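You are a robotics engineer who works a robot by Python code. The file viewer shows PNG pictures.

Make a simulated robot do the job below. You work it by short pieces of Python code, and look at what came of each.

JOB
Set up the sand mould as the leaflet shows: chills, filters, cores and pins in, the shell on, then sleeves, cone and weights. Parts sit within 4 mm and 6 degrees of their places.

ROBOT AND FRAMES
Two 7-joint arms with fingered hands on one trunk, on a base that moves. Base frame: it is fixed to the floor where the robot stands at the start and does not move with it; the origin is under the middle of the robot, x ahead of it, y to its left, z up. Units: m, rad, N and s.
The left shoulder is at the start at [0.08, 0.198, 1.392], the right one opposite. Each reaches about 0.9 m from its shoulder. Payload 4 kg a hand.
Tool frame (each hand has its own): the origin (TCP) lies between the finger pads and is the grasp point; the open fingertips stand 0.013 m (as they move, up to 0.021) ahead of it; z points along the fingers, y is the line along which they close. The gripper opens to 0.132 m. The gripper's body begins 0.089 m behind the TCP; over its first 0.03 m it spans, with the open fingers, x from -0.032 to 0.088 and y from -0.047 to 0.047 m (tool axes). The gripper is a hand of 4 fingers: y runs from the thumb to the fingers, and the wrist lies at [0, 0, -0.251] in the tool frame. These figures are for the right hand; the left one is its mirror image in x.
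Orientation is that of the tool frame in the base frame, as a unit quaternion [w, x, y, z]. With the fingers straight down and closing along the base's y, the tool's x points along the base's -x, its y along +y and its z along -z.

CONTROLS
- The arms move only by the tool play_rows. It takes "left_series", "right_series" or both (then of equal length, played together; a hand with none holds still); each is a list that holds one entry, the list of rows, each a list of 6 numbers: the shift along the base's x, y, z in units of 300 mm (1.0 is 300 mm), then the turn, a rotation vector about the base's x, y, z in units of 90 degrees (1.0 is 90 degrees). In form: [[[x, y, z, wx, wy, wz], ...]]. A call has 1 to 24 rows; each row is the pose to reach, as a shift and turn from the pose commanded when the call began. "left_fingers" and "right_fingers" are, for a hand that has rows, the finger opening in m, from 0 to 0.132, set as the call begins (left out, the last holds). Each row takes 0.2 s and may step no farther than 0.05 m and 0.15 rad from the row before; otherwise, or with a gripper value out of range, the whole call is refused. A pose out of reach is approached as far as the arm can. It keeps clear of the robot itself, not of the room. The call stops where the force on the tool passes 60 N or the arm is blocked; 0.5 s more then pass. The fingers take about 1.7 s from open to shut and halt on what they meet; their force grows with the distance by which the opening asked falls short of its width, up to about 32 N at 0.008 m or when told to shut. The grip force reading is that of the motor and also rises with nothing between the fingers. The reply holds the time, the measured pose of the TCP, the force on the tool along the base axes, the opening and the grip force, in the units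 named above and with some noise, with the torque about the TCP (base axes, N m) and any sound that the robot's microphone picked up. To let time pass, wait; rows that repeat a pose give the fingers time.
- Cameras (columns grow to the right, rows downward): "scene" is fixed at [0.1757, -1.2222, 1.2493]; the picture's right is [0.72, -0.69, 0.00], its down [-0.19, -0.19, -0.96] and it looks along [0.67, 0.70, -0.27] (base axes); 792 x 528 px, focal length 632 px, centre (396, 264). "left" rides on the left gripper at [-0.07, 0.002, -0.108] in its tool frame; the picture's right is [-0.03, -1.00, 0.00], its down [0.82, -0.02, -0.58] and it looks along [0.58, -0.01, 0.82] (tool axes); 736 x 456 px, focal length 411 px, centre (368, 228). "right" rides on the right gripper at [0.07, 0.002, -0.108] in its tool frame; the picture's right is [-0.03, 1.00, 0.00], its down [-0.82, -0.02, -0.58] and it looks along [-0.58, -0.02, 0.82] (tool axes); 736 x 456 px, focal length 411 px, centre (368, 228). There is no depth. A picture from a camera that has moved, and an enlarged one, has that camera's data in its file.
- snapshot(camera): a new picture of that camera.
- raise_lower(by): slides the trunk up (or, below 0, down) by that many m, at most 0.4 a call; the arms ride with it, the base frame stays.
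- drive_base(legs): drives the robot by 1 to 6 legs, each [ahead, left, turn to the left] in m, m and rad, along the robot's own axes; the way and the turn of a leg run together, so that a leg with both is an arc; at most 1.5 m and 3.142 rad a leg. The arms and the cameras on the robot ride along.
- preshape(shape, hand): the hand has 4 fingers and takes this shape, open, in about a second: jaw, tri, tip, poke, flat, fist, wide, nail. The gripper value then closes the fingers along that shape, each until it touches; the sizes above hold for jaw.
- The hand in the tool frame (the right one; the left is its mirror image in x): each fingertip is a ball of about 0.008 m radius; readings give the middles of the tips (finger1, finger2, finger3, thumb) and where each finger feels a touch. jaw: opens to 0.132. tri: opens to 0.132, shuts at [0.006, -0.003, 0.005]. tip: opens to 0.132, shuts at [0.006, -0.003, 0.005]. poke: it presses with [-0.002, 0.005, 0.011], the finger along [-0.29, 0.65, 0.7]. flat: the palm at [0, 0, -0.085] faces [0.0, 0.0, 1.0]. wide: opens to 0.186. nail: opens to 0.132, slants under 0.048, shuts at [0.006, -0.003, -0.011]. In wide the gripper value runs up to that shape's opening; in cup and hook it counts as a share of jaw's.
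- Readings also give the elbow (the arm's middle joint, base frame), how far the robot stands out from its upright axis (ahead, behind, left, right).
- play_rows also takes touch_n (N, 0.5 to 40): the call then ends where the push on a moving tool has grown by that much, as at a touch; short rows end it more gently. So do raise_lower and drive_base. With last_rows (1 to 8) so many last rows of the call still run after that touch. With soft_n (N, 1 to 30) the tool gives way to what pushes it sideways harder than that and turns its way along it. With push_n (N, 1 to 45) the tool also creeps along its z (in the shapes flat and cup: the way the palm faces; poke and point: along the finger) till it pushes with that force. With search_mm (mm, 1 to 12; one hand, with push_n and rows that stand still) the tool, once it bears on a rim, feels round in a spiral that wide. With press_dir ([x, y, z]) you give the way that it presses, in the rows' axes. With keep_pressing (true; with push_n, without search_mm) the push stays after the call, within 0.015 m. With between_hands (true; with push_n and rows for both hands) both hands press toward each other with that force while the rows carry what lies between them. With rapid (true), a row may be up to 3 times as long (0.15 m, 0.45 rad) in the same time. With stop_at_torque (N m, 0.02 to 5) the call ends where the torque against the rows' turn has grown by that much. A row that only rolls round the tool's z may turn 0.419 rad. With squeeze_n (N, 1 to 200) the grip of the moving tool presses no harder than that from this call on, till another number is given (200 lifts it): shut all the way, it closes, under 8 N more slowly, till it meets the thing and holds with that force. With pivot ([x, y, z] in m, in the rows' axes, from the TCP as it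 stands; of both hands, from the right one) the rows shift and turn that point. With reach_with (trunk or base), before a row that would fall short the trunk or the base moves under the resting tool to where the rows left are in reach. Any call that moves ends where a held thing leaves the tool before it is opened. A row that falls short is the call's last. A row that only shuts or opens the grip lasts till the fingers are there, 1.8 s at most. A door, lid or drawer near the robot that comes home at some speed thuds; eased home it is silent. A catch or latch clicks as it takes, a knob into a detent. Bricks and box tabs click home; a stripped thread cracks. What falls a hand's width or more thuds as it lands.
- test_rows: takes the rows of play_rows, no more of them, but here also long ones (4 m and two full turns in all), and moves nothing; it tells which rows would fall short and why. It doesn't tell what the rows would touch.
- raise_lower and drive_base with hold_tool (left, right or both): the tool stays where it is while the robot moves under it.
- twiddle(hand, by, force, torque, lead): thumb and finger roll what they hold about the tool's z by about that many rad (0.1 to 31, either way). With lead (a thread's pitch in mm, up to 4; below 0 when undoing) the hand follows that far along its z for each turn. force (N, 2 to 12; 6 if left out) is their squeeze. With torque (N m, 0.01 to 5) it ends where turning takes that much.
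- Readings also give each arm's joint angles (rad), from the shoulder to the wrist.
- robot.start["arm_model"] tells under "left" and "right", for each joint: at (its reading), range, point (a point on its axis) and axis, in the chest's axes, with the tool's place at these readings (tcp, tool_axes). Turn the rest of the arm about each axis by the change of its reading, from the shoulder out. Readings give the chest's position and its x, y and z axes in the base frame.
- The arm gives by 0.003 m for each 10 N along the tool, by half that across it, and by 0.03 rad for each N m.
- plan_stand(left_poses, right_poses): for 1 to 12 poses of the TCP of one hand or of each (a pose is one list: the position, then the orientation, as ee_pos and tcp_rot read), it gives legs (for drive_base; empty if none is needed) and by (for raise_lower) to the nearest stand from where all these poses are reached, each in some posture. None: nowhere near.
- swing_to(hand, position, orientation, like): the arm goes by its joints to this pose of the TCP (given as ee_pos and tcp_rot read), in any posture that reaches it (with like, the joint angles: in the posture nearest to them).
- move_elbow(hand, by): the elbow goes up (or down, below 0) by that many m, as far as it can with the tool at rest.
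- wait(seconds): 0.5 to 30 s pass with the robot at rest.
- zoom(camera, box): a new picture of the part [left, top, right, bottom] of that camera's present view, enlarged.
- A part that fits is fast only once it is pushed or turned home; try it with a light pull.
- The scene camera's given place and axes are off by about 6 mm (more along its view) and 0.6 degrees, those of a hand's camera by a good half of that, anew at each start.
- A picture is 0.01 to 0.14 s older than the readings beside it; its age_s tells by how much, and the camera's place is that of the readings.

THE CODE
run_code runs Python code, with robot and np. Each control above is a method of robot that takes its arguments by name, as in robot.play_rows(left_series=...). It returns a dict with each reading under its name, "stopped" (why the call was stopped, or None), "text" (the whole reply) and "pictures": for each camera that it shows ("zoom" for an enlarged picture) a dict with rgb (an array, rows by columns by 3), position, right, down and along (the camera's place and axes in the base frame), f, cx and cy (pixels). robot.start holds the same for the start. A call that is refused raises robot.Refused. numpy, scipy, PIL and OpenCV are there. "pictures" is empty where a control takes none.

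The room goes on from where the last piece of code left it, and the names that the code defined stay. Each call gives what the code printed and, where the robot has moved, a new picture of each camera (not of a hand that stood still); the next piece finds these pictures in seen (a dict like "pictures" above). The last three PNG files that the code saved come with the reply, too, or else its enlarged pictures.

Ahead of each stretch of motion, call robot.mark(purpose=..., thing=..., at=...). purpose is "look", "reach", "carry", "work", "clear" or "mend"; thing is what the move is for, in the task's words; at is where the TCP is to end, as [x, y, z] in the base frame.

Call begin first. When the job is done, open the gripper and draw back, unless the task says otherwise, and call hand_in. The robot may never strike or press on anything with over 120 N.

Request:
begin()

```text
The code runs in /workdir/runs/start0.
t: 0.0
left_ee_pos: [0.5198, -0.0296, 1.039]
left_tcp_rot: [-0.001, -0.001, 1.0, 0.0]
left_force: [0.3, -0.1, -0.2]
left_ft_torque: [0.02, 0.01, 0.03]
left_gripper_width: 0.1322
left_finger_force: 0.0
left_shape: jaw
left_fingertips: [[-0.0172, 0.0737, 0.0043], [0.0177, 0.0746, 0.0046], [0.0183, -0.0739, 0.0052], [-0.018, -0.0738, 0.0045]]
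left_joint angles: [-0.478, 0.23, 0.873, 0.942, 1.906, 2.796, -2.328]
left_elbow: [0.2631, 0.1049, 1.1838]
right_ee_pos: [0.3645, -0.3643, 1.0393]
right_tcp_rot: [0.0, 0.0, 1.0, 0.001]
right_force: [0.0, 0.0, 0.1]
right_ft_torque: [0.03, 0.0, 0.01]
right_gripper_width: 0.1318
right_finger_force: 0.1
right_shape: jaw
right_fingertips: [[0.0179, 0.0743, 0.0047], [-0.0178, 0.0751, 0.0048], [-0.0178, -0.0745, 0.004], [0.0179, -0.0744, 0.0054]]
right_joint angles: [0.529, -0.705, 1.552, 1.215, 1.848, 2.861, -0.253]
right_elbow: [0.1148, -0.216, 1.1813]
trunk travel left (down, up): [-0.801, 0.039]
robot x, y, heading: [-0.0027, -0.0001, -0.0]
stands out: [0.614, 0.275, 0.288, 0.446]
chest position: [0.0028, -0.0007, 1.391]
chest axes: [[1.0, 0.0, -0.0019], [0.0, 1.0, 0.001], [0.0019, -0.001, 1.0]]
at 0 s; pictures: scene, right, left
```

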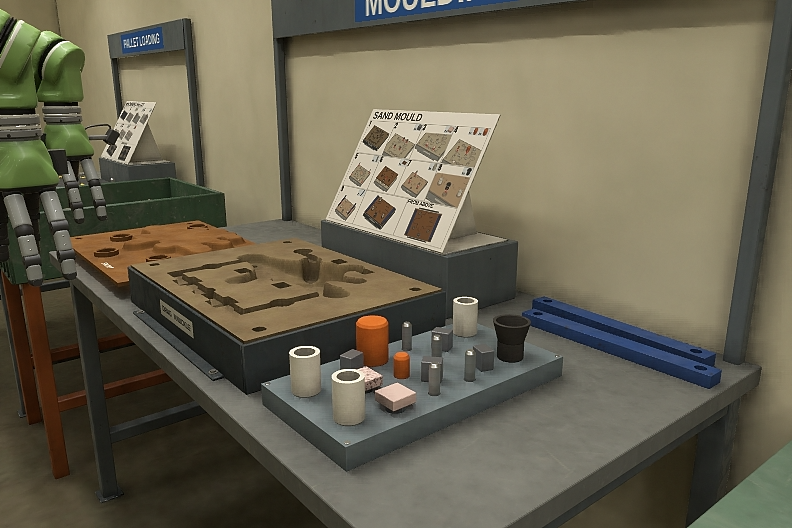

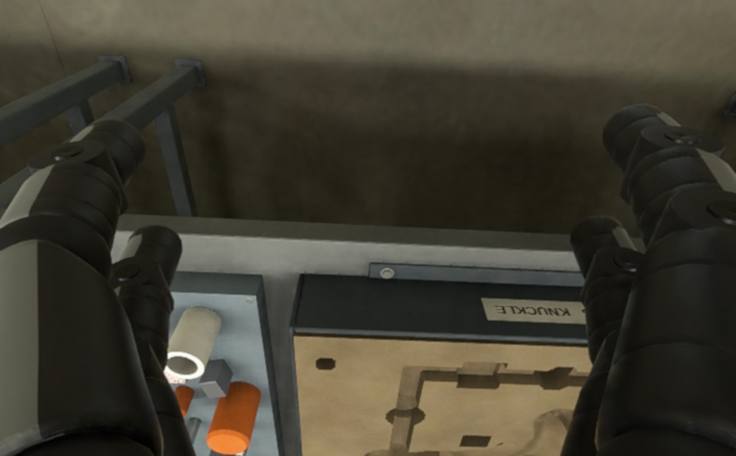

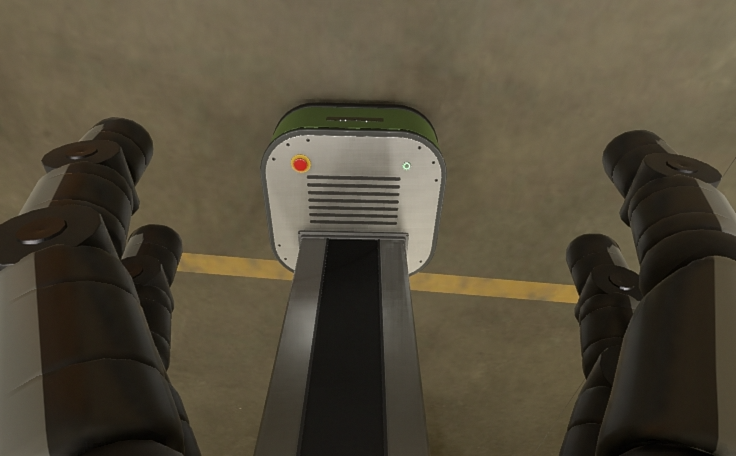

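```python
import numpy as np
from PIL import Image
print(robot.start.keys())
print(robot.start["arm_model"])
r=robot.zoom(camera="scene", box=[320,100,510,260])
print(r.keys(), r['pictures'].keys())
p=r['pictures']['zoom']; print({k:(v if k!='rgb' else v.shape) for k,v in p.items()})
Image.fromarray(p['rgb']).save('leaf.png')
```

```text
dict_keys(['stopped', 'text', 't', 'left_ee_pos', 'left_tcp_rot', 'left_force', 'left_ft_torque', 'left_gripper_width', 'left_finger_force', 'left_shape', 'left_fingertips', 'left_joint angles', 'left_elbow', 'right_ee_pos', 'right_tcp_rot', 'right_force', 'right_ft_torque', 'right_gripper_width', 'right_finger_force', 'right_shape', 'right_fingertips', 'right_joint angles', 'right_elbow', 'trunk travel left (down, up)', 'robot x, y, heading', 'stands out', 'chest position', 'chest axes', 'pictures', 'arm_model'])
{'left': {'at': [-0.47787, 0.22951, 0.87179, 0.943, 1.90625, 2.79584, -2.32809], 'range': [[-1.8675, 1.8675], [-1.15192, 2.16421], [-0.45379, 1.65806], [0.03491, 2.56563], [-2.86234, 2.86234], [-2.86234, 2.86234], [-3.00197, 3.00197]], 'point': [[0.0772, 0.199, 0.1001], [0.0774, 0.1989, 0.0001], [0.1116, 0.1811, -0.1634], [0.2592, 0.1047, -0.2068], [0.3509, 0.0572, -0.1942], [0.5147, -0.0276, -0.0991], [0.5149, -0.0277, -0.1691]], 'axis': [[-0.0019, 0.001, 1.0], [-0.4599, -0.888, 0.0], [-0.4599, -0.888, 0.0], [-0.4599, -0.888, 0.0], [-0.7894, 0.4088, -0.458], [-0.5962, 0.6299, 0.4978], [-0.0029, 0.0011, 1.0]], 'slides': [False, False, False, False, False, False, False], 'tcp': [0.5154, -0.0279, -0.3505], 'tool_axes': [[-1.0, 0.0001, -0.0029], [0.0001, 1.0, -0.0011], [0.0029, -0.0011, -1.0]]}, 'right': {'at': [0.52953, -0.70581, 1.55177, 1.21527, 1.84761, 2.86007, -0.25307], 'range': [[-1.8675, 1.8675], [-1.15192, 2.16421], [-0.45379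, 1.65806], [0.03491, 2.56563], [-2.86234, 2.86234], [-2.86234, 2.86234], [-3.00197, 3.00197]], 'point': [[0.0772, -0.1961, 0.1005], [0.0774, -0.1962, 0.0005], [-0.0164, -0.1413, -0.1276], [0.1129, -0.217, -0.2116], [0.2018, -0.269, -0.1972], [0.3596, -0.3614, -0.0991], [0.3598, -0.3615, -0.1691]], 'axis': [[0.0019, -0.001, -1.0], [-0.5052, -0.863, -0.0001], [-0.5052, -0.863, -0.0001], [-0.5052, -0.863, -0.0001], [0.7604, -0.4452, 0.4729], [0.8399, -0.2174, -0.4974], [0.0031, -0.001, -1.0]], 'slides': [False, False, False, False, False, False, False], 'tcp': [0.3604, -0.3616, -0.3504], 'tool_axes': [[-1.0, 0.0001, -0.0031], [0.0001, 1.0, -0.001], [0.0031, -0.001, -1.0]]}}
dict_keys(['stopped', 'text', '3.30 times; it has an f, cx and cy of its own', 'pictures']) dict_keys(['zoom'])
{'position': array([ 0.1757, -1.2222,  1.2493]), 'right': array([ 0.7222, -0.6917,  0.    ]), 'down': array([-0.1865, -0.1947, -0.963 ]), 'along': array([ 0.6661,  0.6954, -0.2696]), 'f': 2084.0, 'cx': 333.3, 'cy': 541.2, 'age_s': 0.107, 'rgb': (528, 792, 3)}
at 0 s; pictures: leaf.png
```

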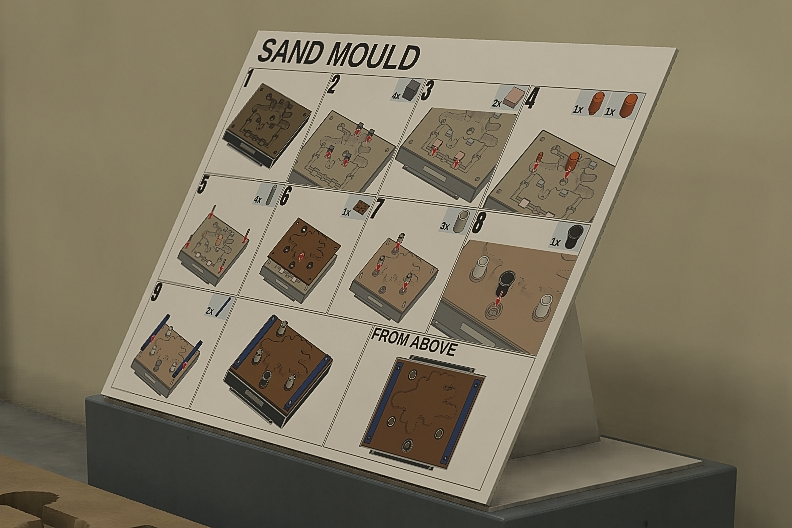

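```python
def zoom(cam, box, name=None):
    r=robot.zoom(camera=cam, box=[float(b) for b in box]); p=r['pictures']['zoom']
    if name: Image.fromarray(p['rgb']).save(name)
    return p
z1=zoom('scene',[355,115,445,175],'l1.png')
z2=zoom('scene',[415,115,505,175],'l2.png')
z3=zoom('scene',[335,150,425,210],'l3.png')
```

```text
at 0 s; pictures: l1.png, l2.png, l3.png
```

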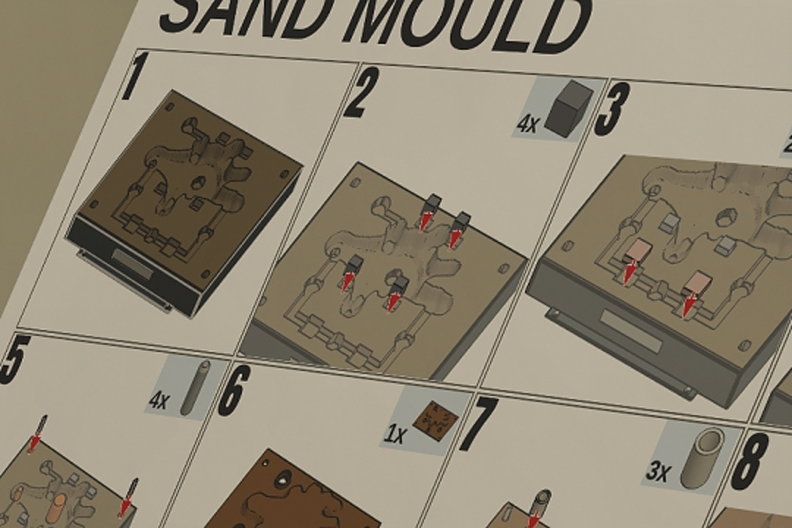

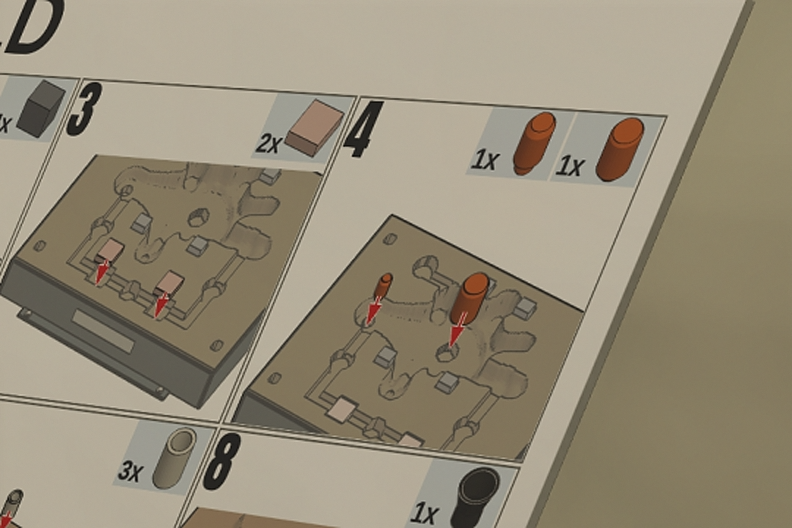

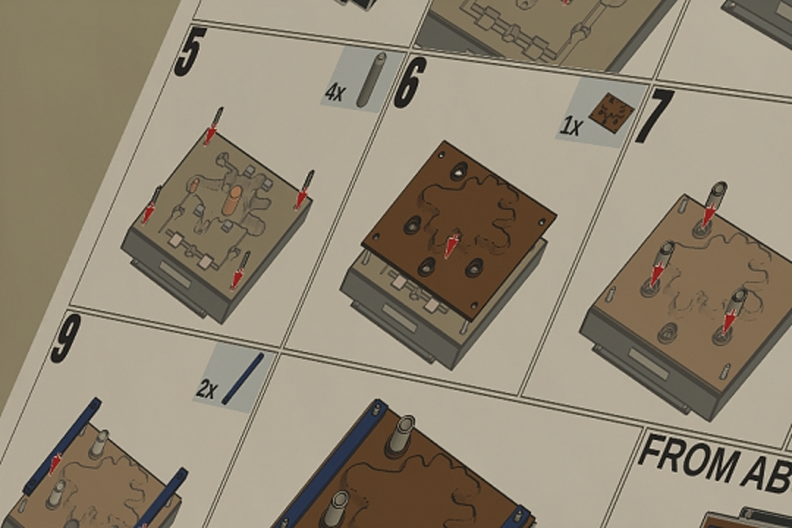

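```python
z4=zoom('scene',[395,155,485,215],'l4.png')
z5=zoom('scene',[325,180,415,240],'l5.png')
z6=zoom('scene',[385,192,475,252],'l6.png')
```

```text
at 0 s; pictures: l4.png, l5.png, l6.png
```

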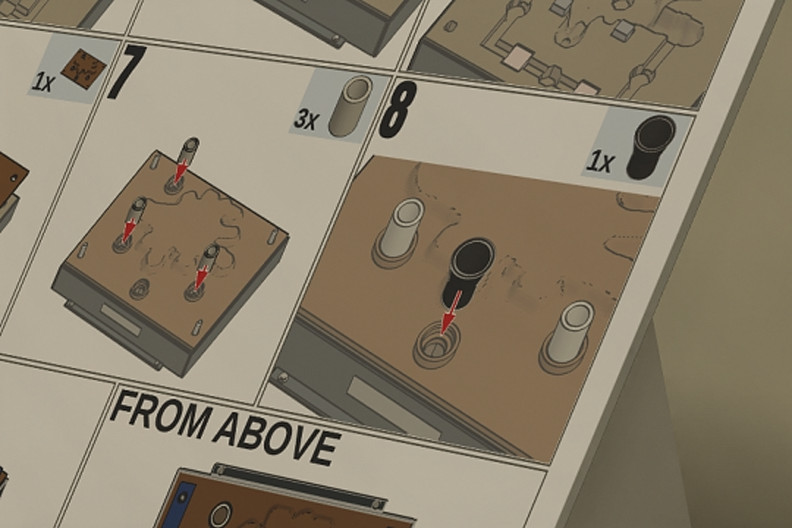

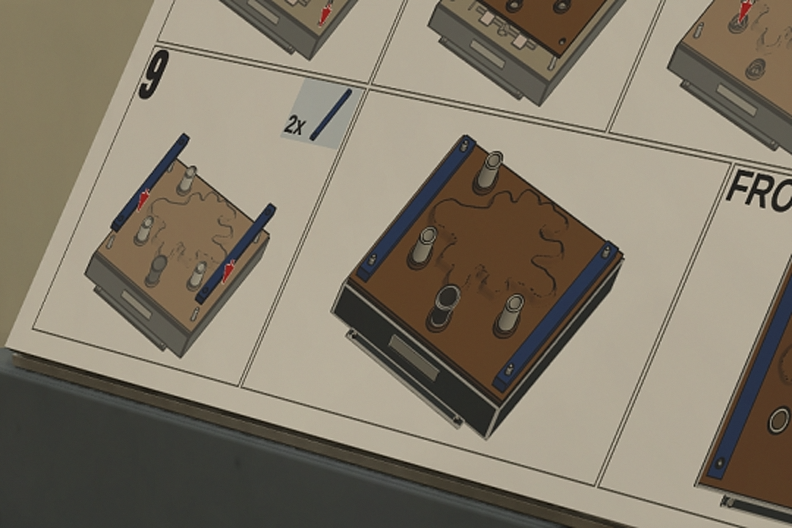

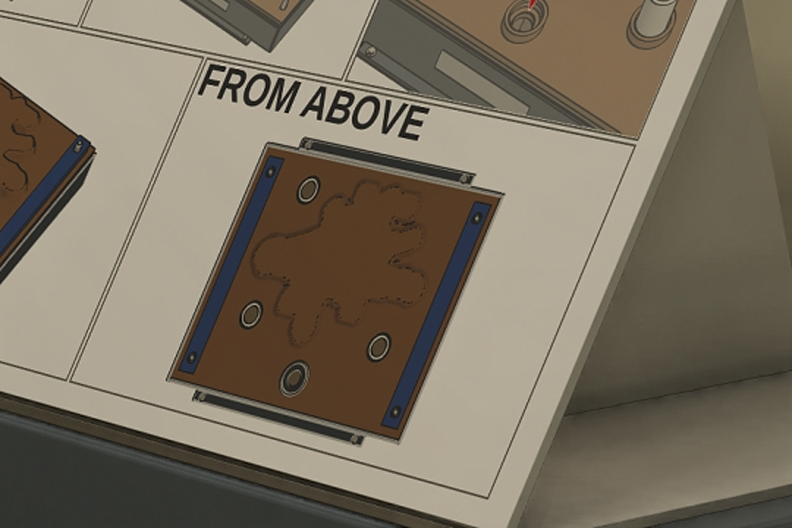

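```python
z7=zoom('scene',[120,220,450,400],'l7.png')
z8=zoom('scene',[255,280,575,480],'l8.png')
z9=zoom('scene',[60,200,270,310],'l9.png')
```

```text
at 0 s; pictures: l7.png, l8.png, l9.png
```

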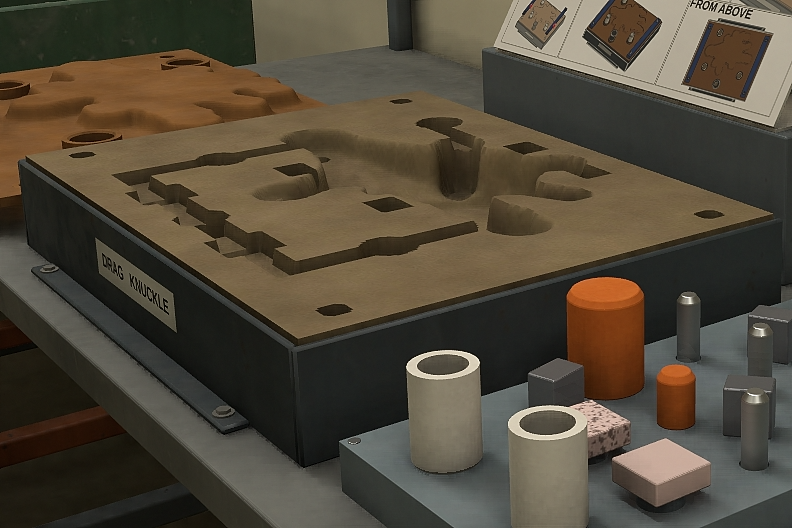

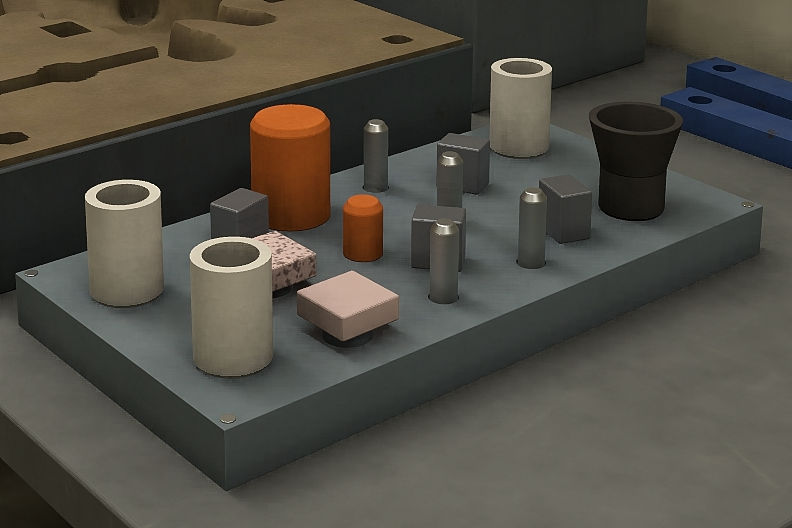

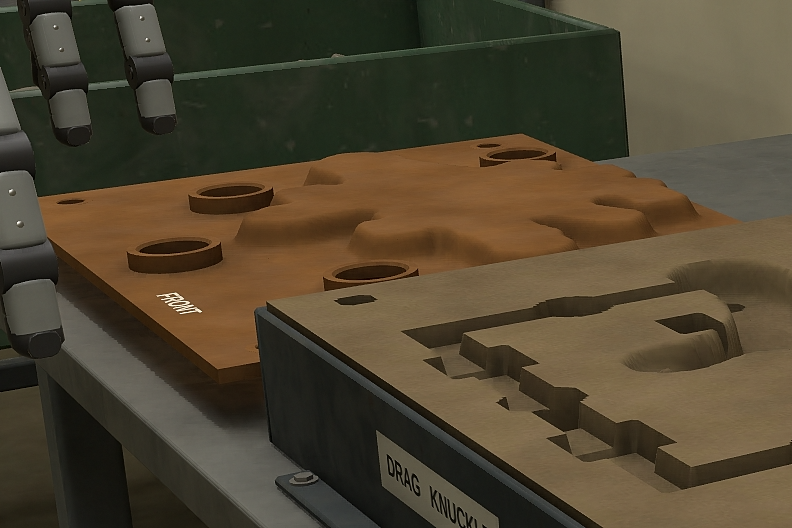

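```python
def ray(p,u,v):
    d=np.array(p['along'])+np.array(p['right'])*(u-p['cx'])/p['f']+np.array(p['down'])*(v-p['cy'])/p['f']
    return np.array(p['position']), d/np.linalg.norm(d)
def onz(p,u,v,z):
    o,d=ray(p,u,v); return o+d*(z-o[2])/d[2]
def proj(p,X):
    d=np.array(X)-np.array(p['position']); z=d@np.array(p['along'])
    return np.array([p['cx']+p['f']*(d@np.array(p['right']))/z, p['cy']+p['f']*(d@np.array(p['down']))/z])
def tri(obs):
    A=np.zeros((3,3)); b=np.zeros(3); rs=[]
    for p,u,v in obs:
        o,d=ray(p,u,v); M=np.eye(3)-np.outer(d,d); A+=M; b+=M@o; rs.append((o,d,M))
    X=np.linalg.solve(A,b)
    return X,[round(float(np.linalg.norm(M@(X-o))),4) for o,d,M in rs]
np.set_printoptions(precision=4,suppress=True,linewidth=150)
P0=robot.start['pictures']
R0=P0['right']; S0=P0['scene']
print({k:v for k,v in R0.items() if k!='rgb'})
print({k:v for k,v in P0['left'].items() if k!='rgb'})
zr=zoom('right',[150,240,470,456],'r1.png')
zr2=zoom('right',[340,240,660,456],'r2.png')
```

```text
{'position': array([ 0.2948, -0.3621,  1.1472]), 'right': array([ 0.0251,  0.9997, -0.0003]), 'down': array([ 0.8165, -0.0203,  0.5771]), 'along': array([ 0.5769, -0.0147, -0.8166]), 'f': 410.6, 'cx': 368.0, 'cy': 228.0, 'age_s': 0.129}
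{'position': array([ 0.5888, -0.0271,  1.1471]), 'right': array([ 0.0258, -0.9997,  0.0005]), 'down': array([-0.8151, -0.0208,  0.5789]), 'along': array([-0.5787, -0.0154, -0.8154]), 'f': 410.6, 'cx': 368.0, 'cy': 228.0, 'age_s': 0.124}
at 0 s; pictures: r1.png, r2.png
```

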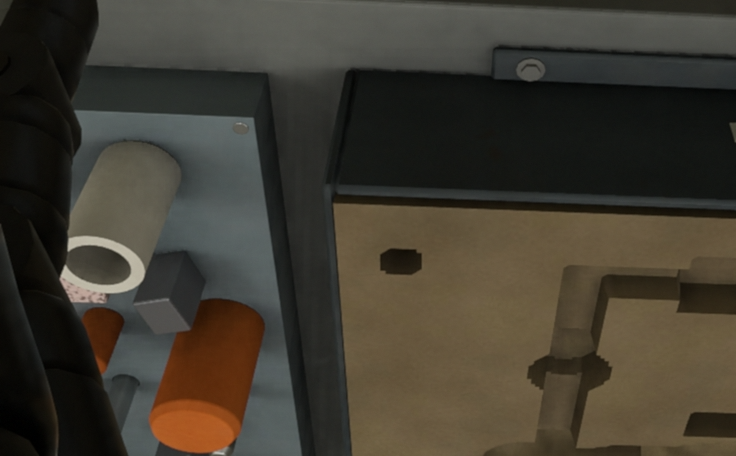

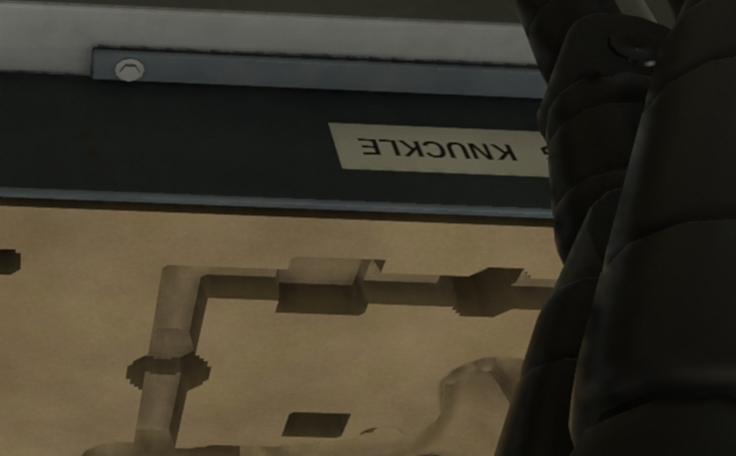

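```python
print('hole NR',tri([(z7,333,310),(zr,401,262)]))
print('flange screw',tri([(z7,223,410),(zr,530,69)]))
print('tray screw',tri([(z8,30,273),(zr,240,128)]))
print('sand corner',tri([(z7,298,339),(zr,333,203)]))
print('sleeve top',tri([(z8,123,192),(zr,102,264)]))
print('core top',tri([(z8,290,117),(zr,195,430)]))
print('tray bottom corner',tri([(z8,18,325),(zr,268,73)]))
print('box bottom corner',tri([(z7,303,466),(zr,349,70)]))
print('chill pocket',tri([(z7,388,204),(zr2,316,425)]))
```

```text
hole NR (array([ 0.6531, -0.4146,  0.8859]), [0.0031, 0.0031])
flange screw (array([ 0.6017, -0.3492,  0.8084]), [0.0054, 0.0054])
tray screw (array([ 0.6111, -0.497 ,  0.8365]), [0.0041, 0.0041])
sand corner (array([ 0.6104, -0.4423,  0.8858]), [0.0038, 0.0038])
sleeve top (array([ 0.6394, -0.5536,  0.8961]), [0.0043, 0.0043])
core top (array([ 0.7782, -0.539 ,  0.9014]), [0.0028, 0.0028])
tray bottom corner (array([ 0.6054, -0.489 ,  0.802 ]), [0.0044, 0.0044])
box bottom corner (array([ 0.6047, -0.4455,  0.8024]), [0.0049, 0.0049])
chill pocket (array([ 0.8126, -0.2409,  0.8839]), [0.0021, 0.0021])
at 0 s; pictures: none, as the robot has not moved
```

```python
zt=0.887
for n,(u,v) in dict(hNR=(333,310),hNL=(82,155),hFL=(401,101),hFR=(709,214),cNR=(298,339),cNL=(25,156),cFR=(775,214),cFL=(421,91),ch1=(388,204),ch2=(295,169),ch3=(524,147),ch4=(590,171),core=(460,150),small=(322,160)).items():
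    print(n,onz(z7,u,v,zt))
for n,(u,v) in dict(t1=(18,273),t2=(224,429),t3=(762,207),).items():
    print(n,onz(z8,u,v,0.838))
for n,(u,v) in dict(s1=(125,292),s2=(232,360),s3=(520,148),cone=(632,207),core=(291,216),sc=(363,254),p1=(376,187),p3=(444,297),p4=(531,263),ch=(565,234),ch2=(438,262),f=(347,335)).items():
    print(n,onz(z8,u,v,0.838))
for n,(u,v) in dict(w1a=(529,312),w1b=(711,372),w2a=(541,299),w2b=(705,353),tc=(760,368),tb=(288,220),tl=(70,275)).items():
    print(n,onz(S0,u,v,0.825 if n[0]=='w' else 0.802))
for z in (0.83,0.85):
  for n,(u,v) in dict(a=(218,369),b=(40,198),c=(523,134),h1=(71,201),h2=(488,145)).items():
    print(z,n,onz(z9,u,v,z))
z10=zoom('scene',[505,270,745,430],'l10.png')
z11=zoom('scene',[60,215,180,295],'l11.png')
z12=zoom('scene',[150,200,270,280],'l12.png')
```

```text
hNR [ 0.6567 -0.4115  0.887 ]
hNL [0.6972 0.0638 0.887 ]
hFL [1.0164 0.0379 0.887 ]
hFR [ 0.9767 -0.4383  0.887 ]
cNR [ 0.6149 -0.4386  0.887 ]
cNL [0.6596 0.0953 0.887 ]
cFR [ 1.0137 -0.4737  0.887 ]
cFL [1.0566 0.0604 0.887 ]
ch1 [ 0.8113 -0.2443  0.887 ]
ch2 [ 0.81   -0.1056  0.887 ]
ch3 [ 0.9961 -0.1856  0.887 ]
ch4 [ 0.9883 -0.2847  0.887 ]
core [ 0.9484 -0.1539  0.887 ]
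small [ 0.8418 -0.097   0.887 ]
t1 [ 0.6105 -0.4897  0.838 ]
t2 [ 0.5917 -0.7012  0.838 ]
t3 [ 1.005  -0.7383  0.838 ]
s1 [ 0.6413 -0.5523  0.838 ]
s2 [ 0.6364 -0.6532  0.838 ]
s3 [ 0.9705 -0.5659  0.838 ]
cone [ 0.945  -0.6808  0.838 ]
core [ 0.7782 -0.5402  0.838 ]
sc [ 0.773  -0.6107  0.838 ]
p1 [ 0.8493 -0.5447  0.838 ]
p3 [ 0.7676 -0.6817  0.838 ]
p4 [ 0.8362 -0.6879  0.838 ]
ch [ 0.8822 -0.6766  0.838 ]
ch2 [ 0.7976 -0.649   0.838 ]
f [ 0.6979 -0.6755  0.838 ]
w1a [ 1.1709 -0.5601  0.825 ]
w1b [ 1.1473 -0.9124  0.825 ]
w2a [ 1.255  -0.5315  0.825 ]
w2b [ 1.2154 -0.8773  0.825 ]
tc [ 1.2743 -0.9458  0.802 ]
tb [1.4029 0.6051 0.802 ]
tl [0.6287 0.4164 0.802 ]
0.83 a [0.6569 0.1752 0.83  ]
0.83 b [0.7278 0.7168 0.83  ]
0.83 c [1.1104 0.6851 0.83  ]
0.83 h1 [0.7416 0.6898 0.83  ]
0.83 h2 [1.0673 0.663  0.83  ]
0.85 a [0.634  0.1085 0.85  ]
0.85 b [0.7015 0.6243 0.85  ]
0.85 c [1.0658 0.5941 0.85  ]
0.85 h1 [0.7146 0.5986 0.85  ]
0.85 h2 [1.0247 0.5731 0.85  ]
at 0 s; pictures: l10.png, l11.png, l12.png
```

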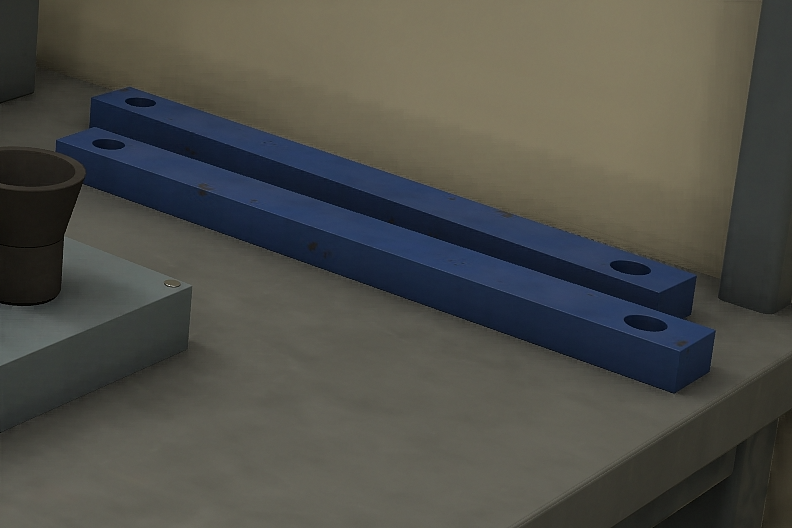

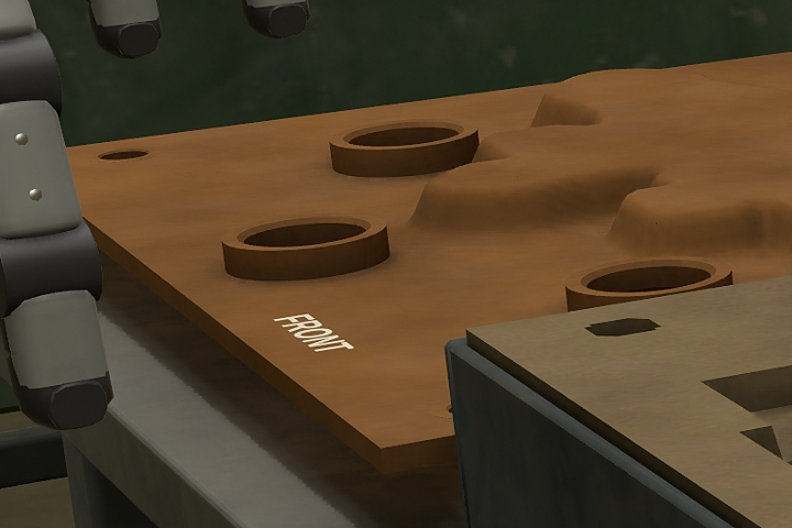

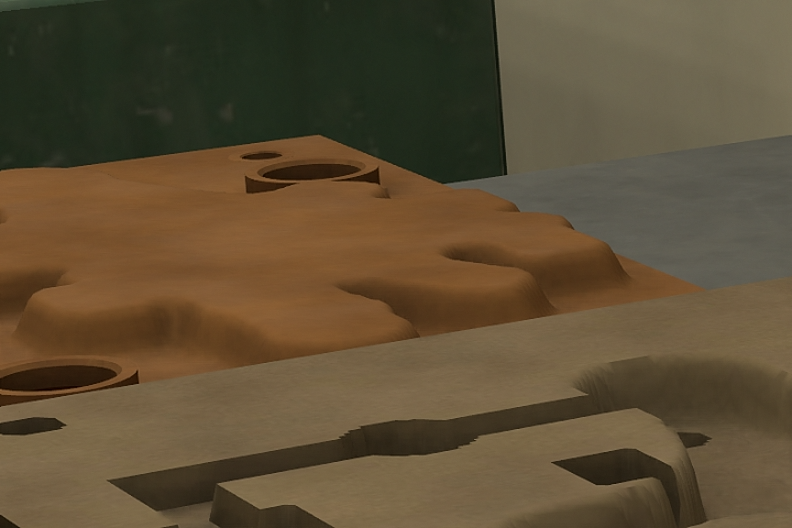

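```python
from scipy.spatial.transform import Rotation as Rot
from scipy.optimize import least_squares
AM=robot.start['arm_model']
def fk(hand,q,full=False):
    m=AM[hand]; R=np.eye(3); t=np.zeros(3); pts=[];axs=[]
    for i in range(7):
        a=np.array(m['axis'][i]); a=a/np.linalg.norm(a); p=np.array(m['point'][i])
        pts.append(R@p+t); axs.append(R@a)
        Ri=Rot.from_rotvec(a*(q[i]-m['at'][i])).as_matrix()
        t=t+R@(p-Ri@p); R=R@Ri
    T=np.array(m['tool_axes']).T
    if full: return R@np.array(m['tcp'])+t, R@T, np.array(pts), np.array(axs)
    return R@np.array(m['tcp'])+t, R@T
def ik(hand,p,R,q0,it=60):
    lo,hi=np.array(AM[hand]['range']).T; q=np.array(q0,float)
    for k in range(it):
        pp,RR,pts,axs=fk(hand,q,True)
        e=np.r_[p-pp,0.3*Rot.from_matrix(R@RR.T).as_rotvec()]
        if np.linalg.norm(e)<3e-4: break
        J=np.vstack([np.cross(axs,pp-pts).T,0.3*axs.T])
        for _ in range(3):
            dq=J.T@np.linalg.solve(J@J.T+1e-4*np.eye(6),e)
            bl=((q<=lo+1e-6)&(dq<0))|((q>=hi-1e-6)&(dq>0))
            if not bl.any(): break
            J[:,bl]=0
        m=np.abs(dq).max()
        if m>0.3: dq*=0.3/m
        q=np.clip(q+dq,lo,hi)
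    return q,np.linalg.norm(e)
def Rdown(yaw): return Rot.from_euler('z',yaw,degrees=True).as_matrix()@np.diag([-1.,1,-1])
q0=AM['right']['at']
sh=np.array([0.0774,-0.1962,0])
for dz in (-0.3,-0.35,-0.4,-0.45,-0.5,-0.55):
    s=''
    for r in np.arange(0.1,0.7,0.025):
        q,e=ik('right',sh+np.array([r,0,dz]),Rdown(0),q0)
        s+=('%.3f '%r) if e<1e-3 else '  -   '
    print(dz,s)
for az in (-90,-60,-30,0,30,60):
    s=''
    for yaw in range(-180,181,15):
        q=np.array(q0)
        for f in np.linspace(0,1,7)[1:]:
            a=np.radians(az)
            q,e=ik('right',sh+np.array([0.45*np.cos(a),0.45*np.sin(a),-0.47]),Rdown(yaw*f),q,25)
        s+=('%d '%yaw) if e<1e-3 else '- '
    print(az,s)
```

```text
-0.3   -     -     -     -     -     -     -     -     -     -     -     -     -   0.425 0.450 0.475 0.500 0.525 0.550 0.575 0.600 0.625   -     -   
-0.35   -     -     -     -     -     -   0.250 0.275 0.300 0.325 0.350 0.375 0.400 0.425 0.450 0.475 0.500 0.525 0.550 0.575 0.600 0.625   -     -   
-0.4 0.100 0.125 0.150 0.175 0.200 0.225 0.250 0.275 0.300 0.325 0.350 0.375 0.400 0.425 0.450 0.475 0.500 0.525 0.550 0.575 0.600 0.625   -     -   
-0.45 0.100 0.125 0.150 0.175 0.200 0.225 0.250 0.275 0.300 0.325 0.350 0.375 0.400 0.425 0.450 0.475 0.500 0.525 0.550 0.575 0.600   -     -     -   
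-0.5 0.100 0.125 0.150 0.175 0.200 0.225 0.250 0.275 0.300 0.325 0.350 0.375 0.400 0.425 0.450 0.475 0.500 0.525 0.550 0.575   -     -     -     -   
-0.55 0.100 0.125 0.150 0.175 0.200 0.225 0.250 0.275 0.300 0.325 0.350 0.375 0.400 0.425 0.450 0.475 0.500 0.525 0.550 0.575   -     -     -     -   
-90 -180 -165 -150 -135 -120 -105 -90 -75 -60 -45 -30 -15 0 15 30 45 60 75 90 105 120 135 - - - 
-60 -180 -165 -150 -135 -120 -105 -90 -75 -60 -45 -30 -15 0 15 30 45 60 75 90 105 120 135 150 165 - 
-30 - -165 -150 -135 -120 -105 -90 -75 -60 -45 -30 -15 0 15 30 45 60 75 90 105 120 135 150 165 180 
0 - - - -135 -120 -105 -90 -75 -60 -45 -30 -15 0 15 30 45 60 75 90 105 120 135 150 165 180 
30 - - - - - -105 -90 -75 -60 -45 -30 -15 0 15 30 45 60 75 90 105 120 135 150 165 180 
60 - - - - - - - -75 -60 -45 -30 -15 0 15 30 45 60 75 90 105 120 135 150 165 180
at 0 s; pictures: none, as the robot has not moved
```

```python
VIEWS=[]
def keep(name,r=None,cams=('right',)):
    out={}
    for c in cams:
        p=robot.snapshot(camera=c)['pictures'][c]
        p=dict(p); p['name']=name; p['cam']=c
        if c!='scene':
            p['ee']=np.array(ST[c+'_ee_pos']); p['q']=np.array(ST[c+'_tcp_rot'])
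        VIEWS.append(p); out[c]=p
    return out if len(cams)>1 else out[cams[0]]
ST=dict(robot.start)
def upd(r,show=True):
    global ST
    ST.update({k:v for k,v in r.items() if k!='pictures'})
    if show:
        print('t',r.get('t'),'stopped:',r.get('stopped'))
    return r
robot.mark(purpose='reach',thing='chills on the tray',at=[0.765,-0.49,1.04])
r=upd(robot.drive_base(legs=[[0.21,-0.06,0]]))
print(r['text'])
V1=keep('v1',cams=('right','left','scene'))
```

```text
t 2.5 stopped: None
t: 2.5
left_ee_pos: [0.7365, -0.0918, 1.0384]
left_tcp_rot: [-0.002, 0.0, 1.0, 0.001]
left_force: [0.1, -0.5, -0.4]
left_ft_torque: [-0.01, 0.03, 0.02]
left_gripper_width: 0.1322
left_finger_force: 0.0
left_shape: jaw
left_fingertips: [[-0.0172, 0.0737, 0.0043], [0.0177, 0.0746, 0.0046], [0.0183, -0.0739, 0.0052], [-0.018, -0.0738, 0.0045]]
left_joint angles: [-0.478, 0.23, 0.873, 0.941, 1.906, 2.796, -2.328]
left_elbow: [0.4751, 0.0428, 1.1871]
right_ee_pos: [0.5811, -0.4267, 1.0383]
right_tcp_rot: [-0.001, 0.001, 1.0, 0.0]
right_force: [0.0, 0.6, -0.3]
right_ft_torque: [0.04, -0.05, 0.02]
right_gripper_width: 0.1318
right_finger_force: 0.3
right_shape: jaw
right_fingertips: [[0.0179, 0.0743, 0.0047], [-0.0178, 0.0751, 0.0048], [-0.0178, -0.0745, 0.004], [0.0179, -0.0744, 0.0054]]
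right_joint angles: [0.531, -0.705, 1.555, 1.211, 1.847, 2.862, -0.255]
right_elbow: [0.3329, -0.2807, 1.1783]
trunk travel left (down, up): [-0.801, 0.039]
robot x, y, heading: [0.2114, -0.0594, -0.004]
stands out: [0.616, 0.275, 0.287, 0.447]
chest position: [0.2202, -0.0628, 1.3914]
chest axes: [[1.0, -0.0014, -0.0034], [0.0014, 1.0, 0.0013], [0.0034, -0.0013, 1.0]]
at 2 s; pictures: scene, right, left
```

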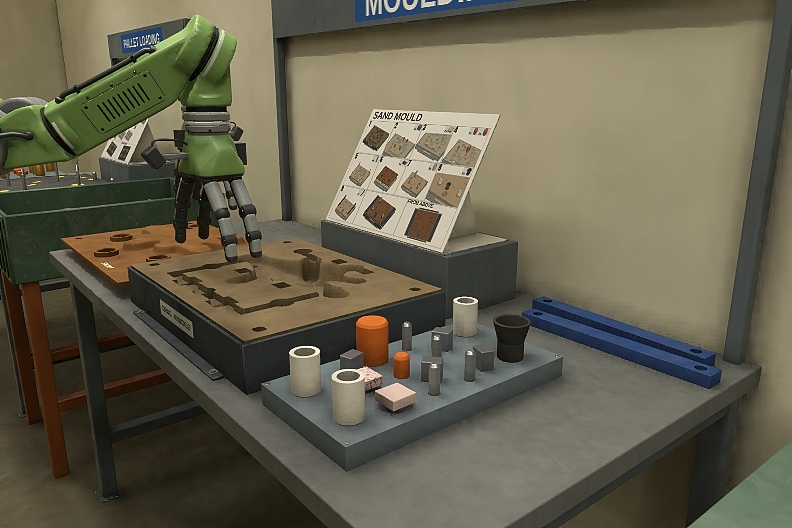

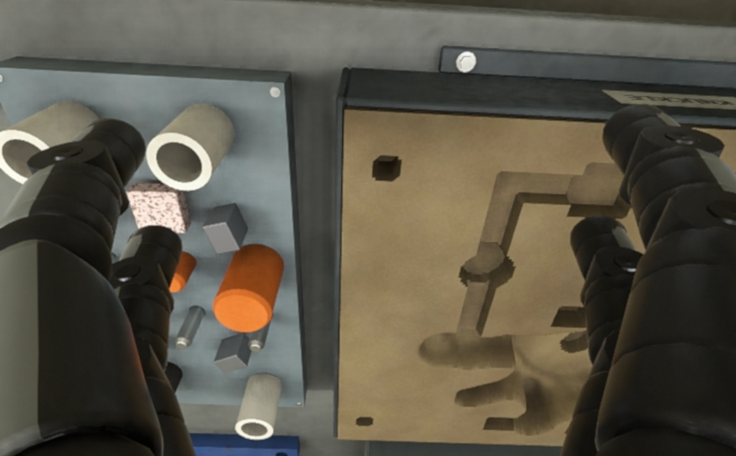

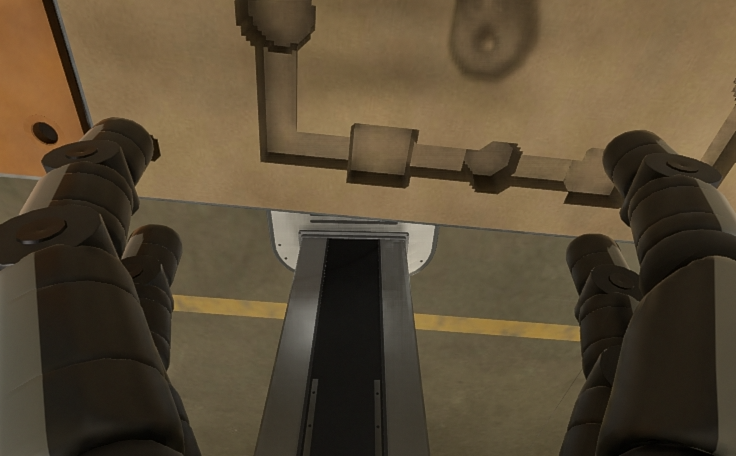

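```python
import cv2, time, pickle
SZ={'scene':(792,528),'right':(736,456),'left':(736,456)}
def mosaic(cam,name,n=3):
    W,H=SZ[cam]; base=robot.snapshot(camera=cam)['pictures'][cam]
    out=np.zeros((H*n,W*n,3),np.uint8); poses=[]
    for i in range(n):
        for j in range(n):
            p=zoom(cam,[W*j/n,H*i/n,W*(j+1)/n,H*(i+1)/n])
            s=base['f']*n/p['f']
            M=np.array([[s,0,base['cx']*n-s*p['cx']-0.5+0.5*s],[0,s,base['cy']*n-s*p['cy']-0.5+0.5*s]])
            w=cv2.warpAffine(p['rgb'],M,(W*n,H*n),flags=cv2.INTER_LINEAR,borderMode=cv2.BORDER_REPLICATE)
            out[H*i:H*(i+1),W*j:W*(j+1)]=w[H*i:H*(i+1),W*j:W*(j+1)]
            poses.append(np.r_[p['position'],p['right'],p['down'],p['along'],p['f'],p['cx'],p['cy']])
    poses=np.array(poses)
    q=dict(rgb=out,position=poses[:,:3].mean(0),right=poses[:,3:6].mean(0),down=poses[:,6:9].mean(0),along=poses[:,9:12].mean(0),f=base['f']*n,cx=base['cx']*n,cy=base['cy']*n,cam=cam,name=name)
    q['poses']=poses
    MOS[name]=q
    Image.fromarray(out).save('/workdir/runs/start0/m_'+name+'.jpg',quality=92)
    return q
MOS={}
t0=time.time()
m=mosaic('right','r1'); print(time.time()-t0); print(m['poses'])
m=mosaic('left','l1')
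print(V1['right']['position'], V1['left']['position'], m['position'])
def crop(p,box,name='c.png',s=None):
    l,t,r,b=[int(x) for x in box]
    im=Image.fromarray(p['rgb']).crop((l,t,r,b))
    if s: im=im.resize((int((r-l)*s),int((b-t)*s)),Image.BICUBIC)
    im.save(name)
crop(MOS['r1'],[350,150,1450,1368],'c.png')
```

```text
5.219696760177612
[[   0.5111   -0.4241    1.1466    0.0257    0.9996    0.0023    0.818    -0.0223    0.5747    0.5745   -0.0129   -0.8183 1231.9    1104.
   684.    ]
 [   0.5111   -0.4241    1.1466    0.0257    0.9996    0.0023    0.818    -0.0223    0.5747    0.5745   -0.0129   -0.8183 1231.5     368.
   683.8   ]
 [   0.5111   -0.4241    1.1466    0.0257    0.9996    0.0023    0.818    -0.0223    0.5747    0.5745   -0.0129   -0.8183 1231.9    -368.
   684.    ]
 [   0.5111   -0.4241    1.1466    0.0257    0.9996    0.0023    0.818    -0.0223    0.5747    0.5745   -0.0129   -0.8183 1231.9    1104.
   228.    ]
 [   0.5111   -0.4241    1.1466    0.0257    0.9996    0.0023    0.818    -0.0223    0.5747    0.5745   -0.0129   -0.8183 1231.5     368.
   228.    ]
 [   0.5111   -0.4241    1.1466    0.0257    0.9996    0.0023    0.818    -0.0223    0.5747    0.5745   -0.0129   -0.8183 1231.9    -368.
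   228.    ]
 [   0.5111   -0.4241    1.1466    0.0257    0.9996    0.0023    0.818    -0.0223    0.5747    0.5745   -0.0129   -0.8183 1231.9    1104.
  -228.    ]
 [   0.5111   -0.4241    1.1466    0.0257    0.9996    0.0023    0.818    -0.0223    0.5747    0.5745   -0.0129   -0.8183 1231.5     368.
  -227.8   ]
 [   0.5111   -0.4241    1.1466    0.0257    0.9996    0.0023    0.818    -0.0223    0.5747    0.5745   -0.0129   -0.8183 1231.9    -368.
  -228.    ]]
[ 0.5111 -0.4241  1.1466] [ 0.8077 -0.0898  1.1442] [ 0.8077 -0.0898  1.1442]
at 2 s; pictures: c.png
```

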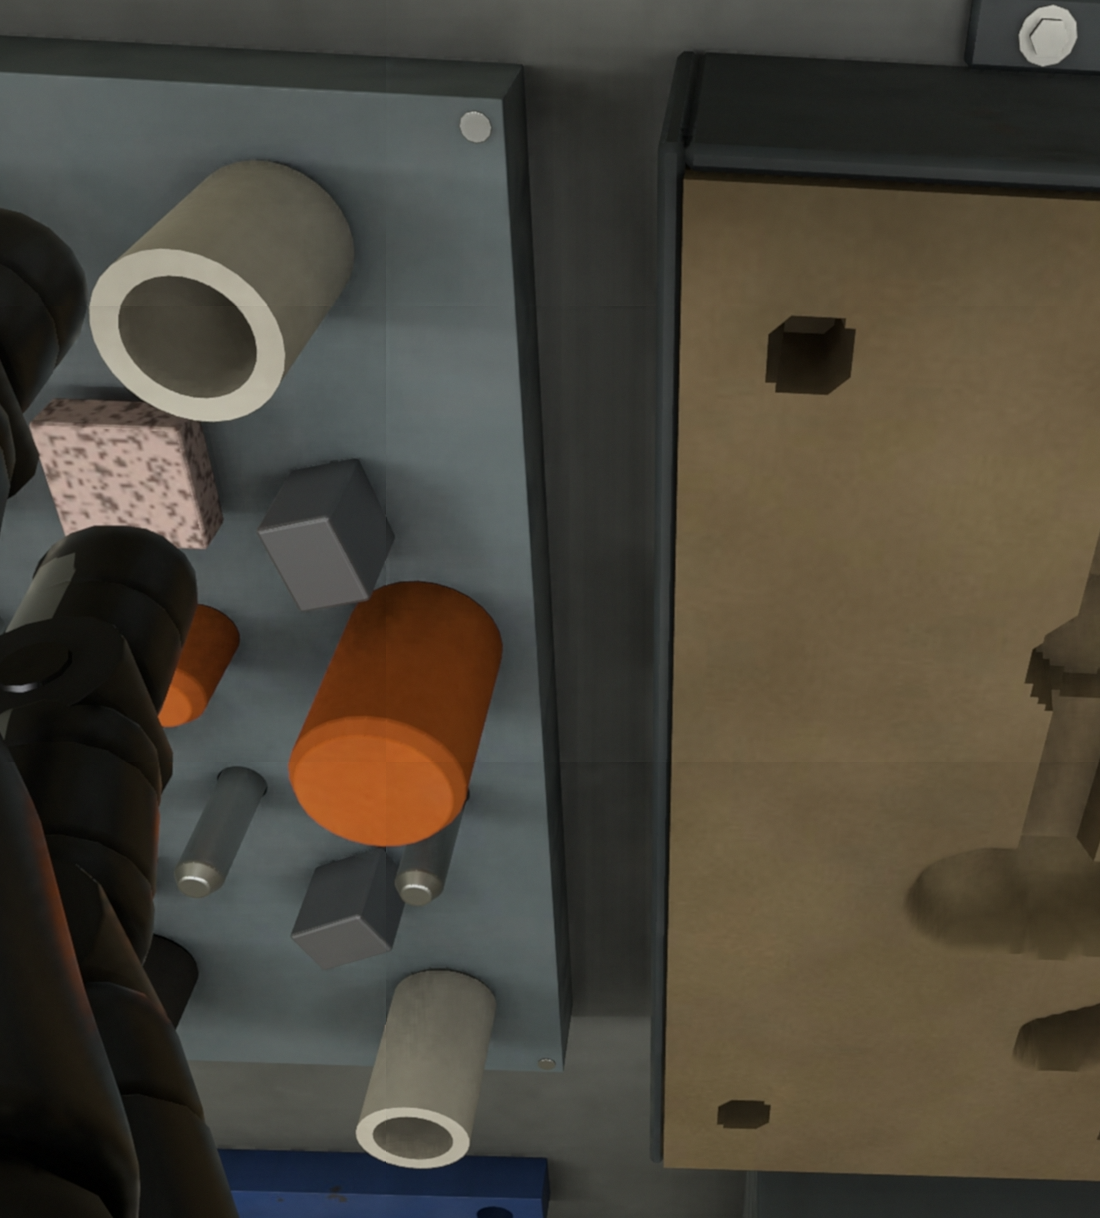

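```python
mosaic('scene','s1',4)
r=upd(robot.drive_base(legs=[[0.19,-0.07,0]]))
print(r['text'])
mosaic('right','r2'); mosaic('left','l2')
crop(MOS['l2'],[300,0,1900,1000],'c.png',0.8)
```

```text
t 4.9 stopped: None
t: 4.9
left_ee_pos: [0.9275, -0.1695, 1.0375]
left_tcp_rot: [-0.001, 0.004, 1.0, 0.001]
left_force: [0.0, -0.6, 0.4]
left_ft_torque: [-0.05, -0.03, 0.01]
left_gripper_width: 0.1322
left_finger_force: 0.0
left_shape: jaw
left_fingertips: [[-0.0172, 0.0737, 0.0043], [0.0177, 0.0746, 0.0046], [0.0183, -0.0739, 0.0052], [-0.018, -0.0738, 0.0045]]
left_joint angles: [-0.478, 0.23, 0.873, 0.941, 1.906, 2.796, -2.328]
left_elbow: [0.6676, -0.0334, 1.1861]
right_ee_pos: [0.7701, -0.5015, 1.0387]
right_tcp_rot: [-0.002, 0.005, 1.0, 0.001]
right_force: [0.7, 0.5, -0.1]
right_ft_torque: [0.03, -0.03, 0.01]
right_gripper_width: 0.1318
right_finger_force: 0.0
right_shape: jaw
right_fingertips: [[0.0179, 0.0743, 0.0047], [-0.0178, 0.0751, 0.0048], [-0.0178, -0.0745, 0.004], [0.0179, -0.0744, 0.0054]]
right_joint angles: [0.531, -0.705, 1.555, 1.211, 1.847, 2.862, -0.255]
right_elbow: [0.5208, -0.3517, 1.1806]
trunk travel left (down, up): [-0.801, 0.039]
robot x, y, heading: [0.4092, -0.1338, -0.007]
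stands out: [0.616, 0.275, 0.287, 0.447]
chest position: [0.4122, -0.1369, 1.3909]
chest axes: [[0.9999, -0.0094, -0.0036], [0.0094, 1.0, 0.0016], [0.0036, -0.0016, 1.0]]
at 5 s; pictures: scene, right, left, c.png
```

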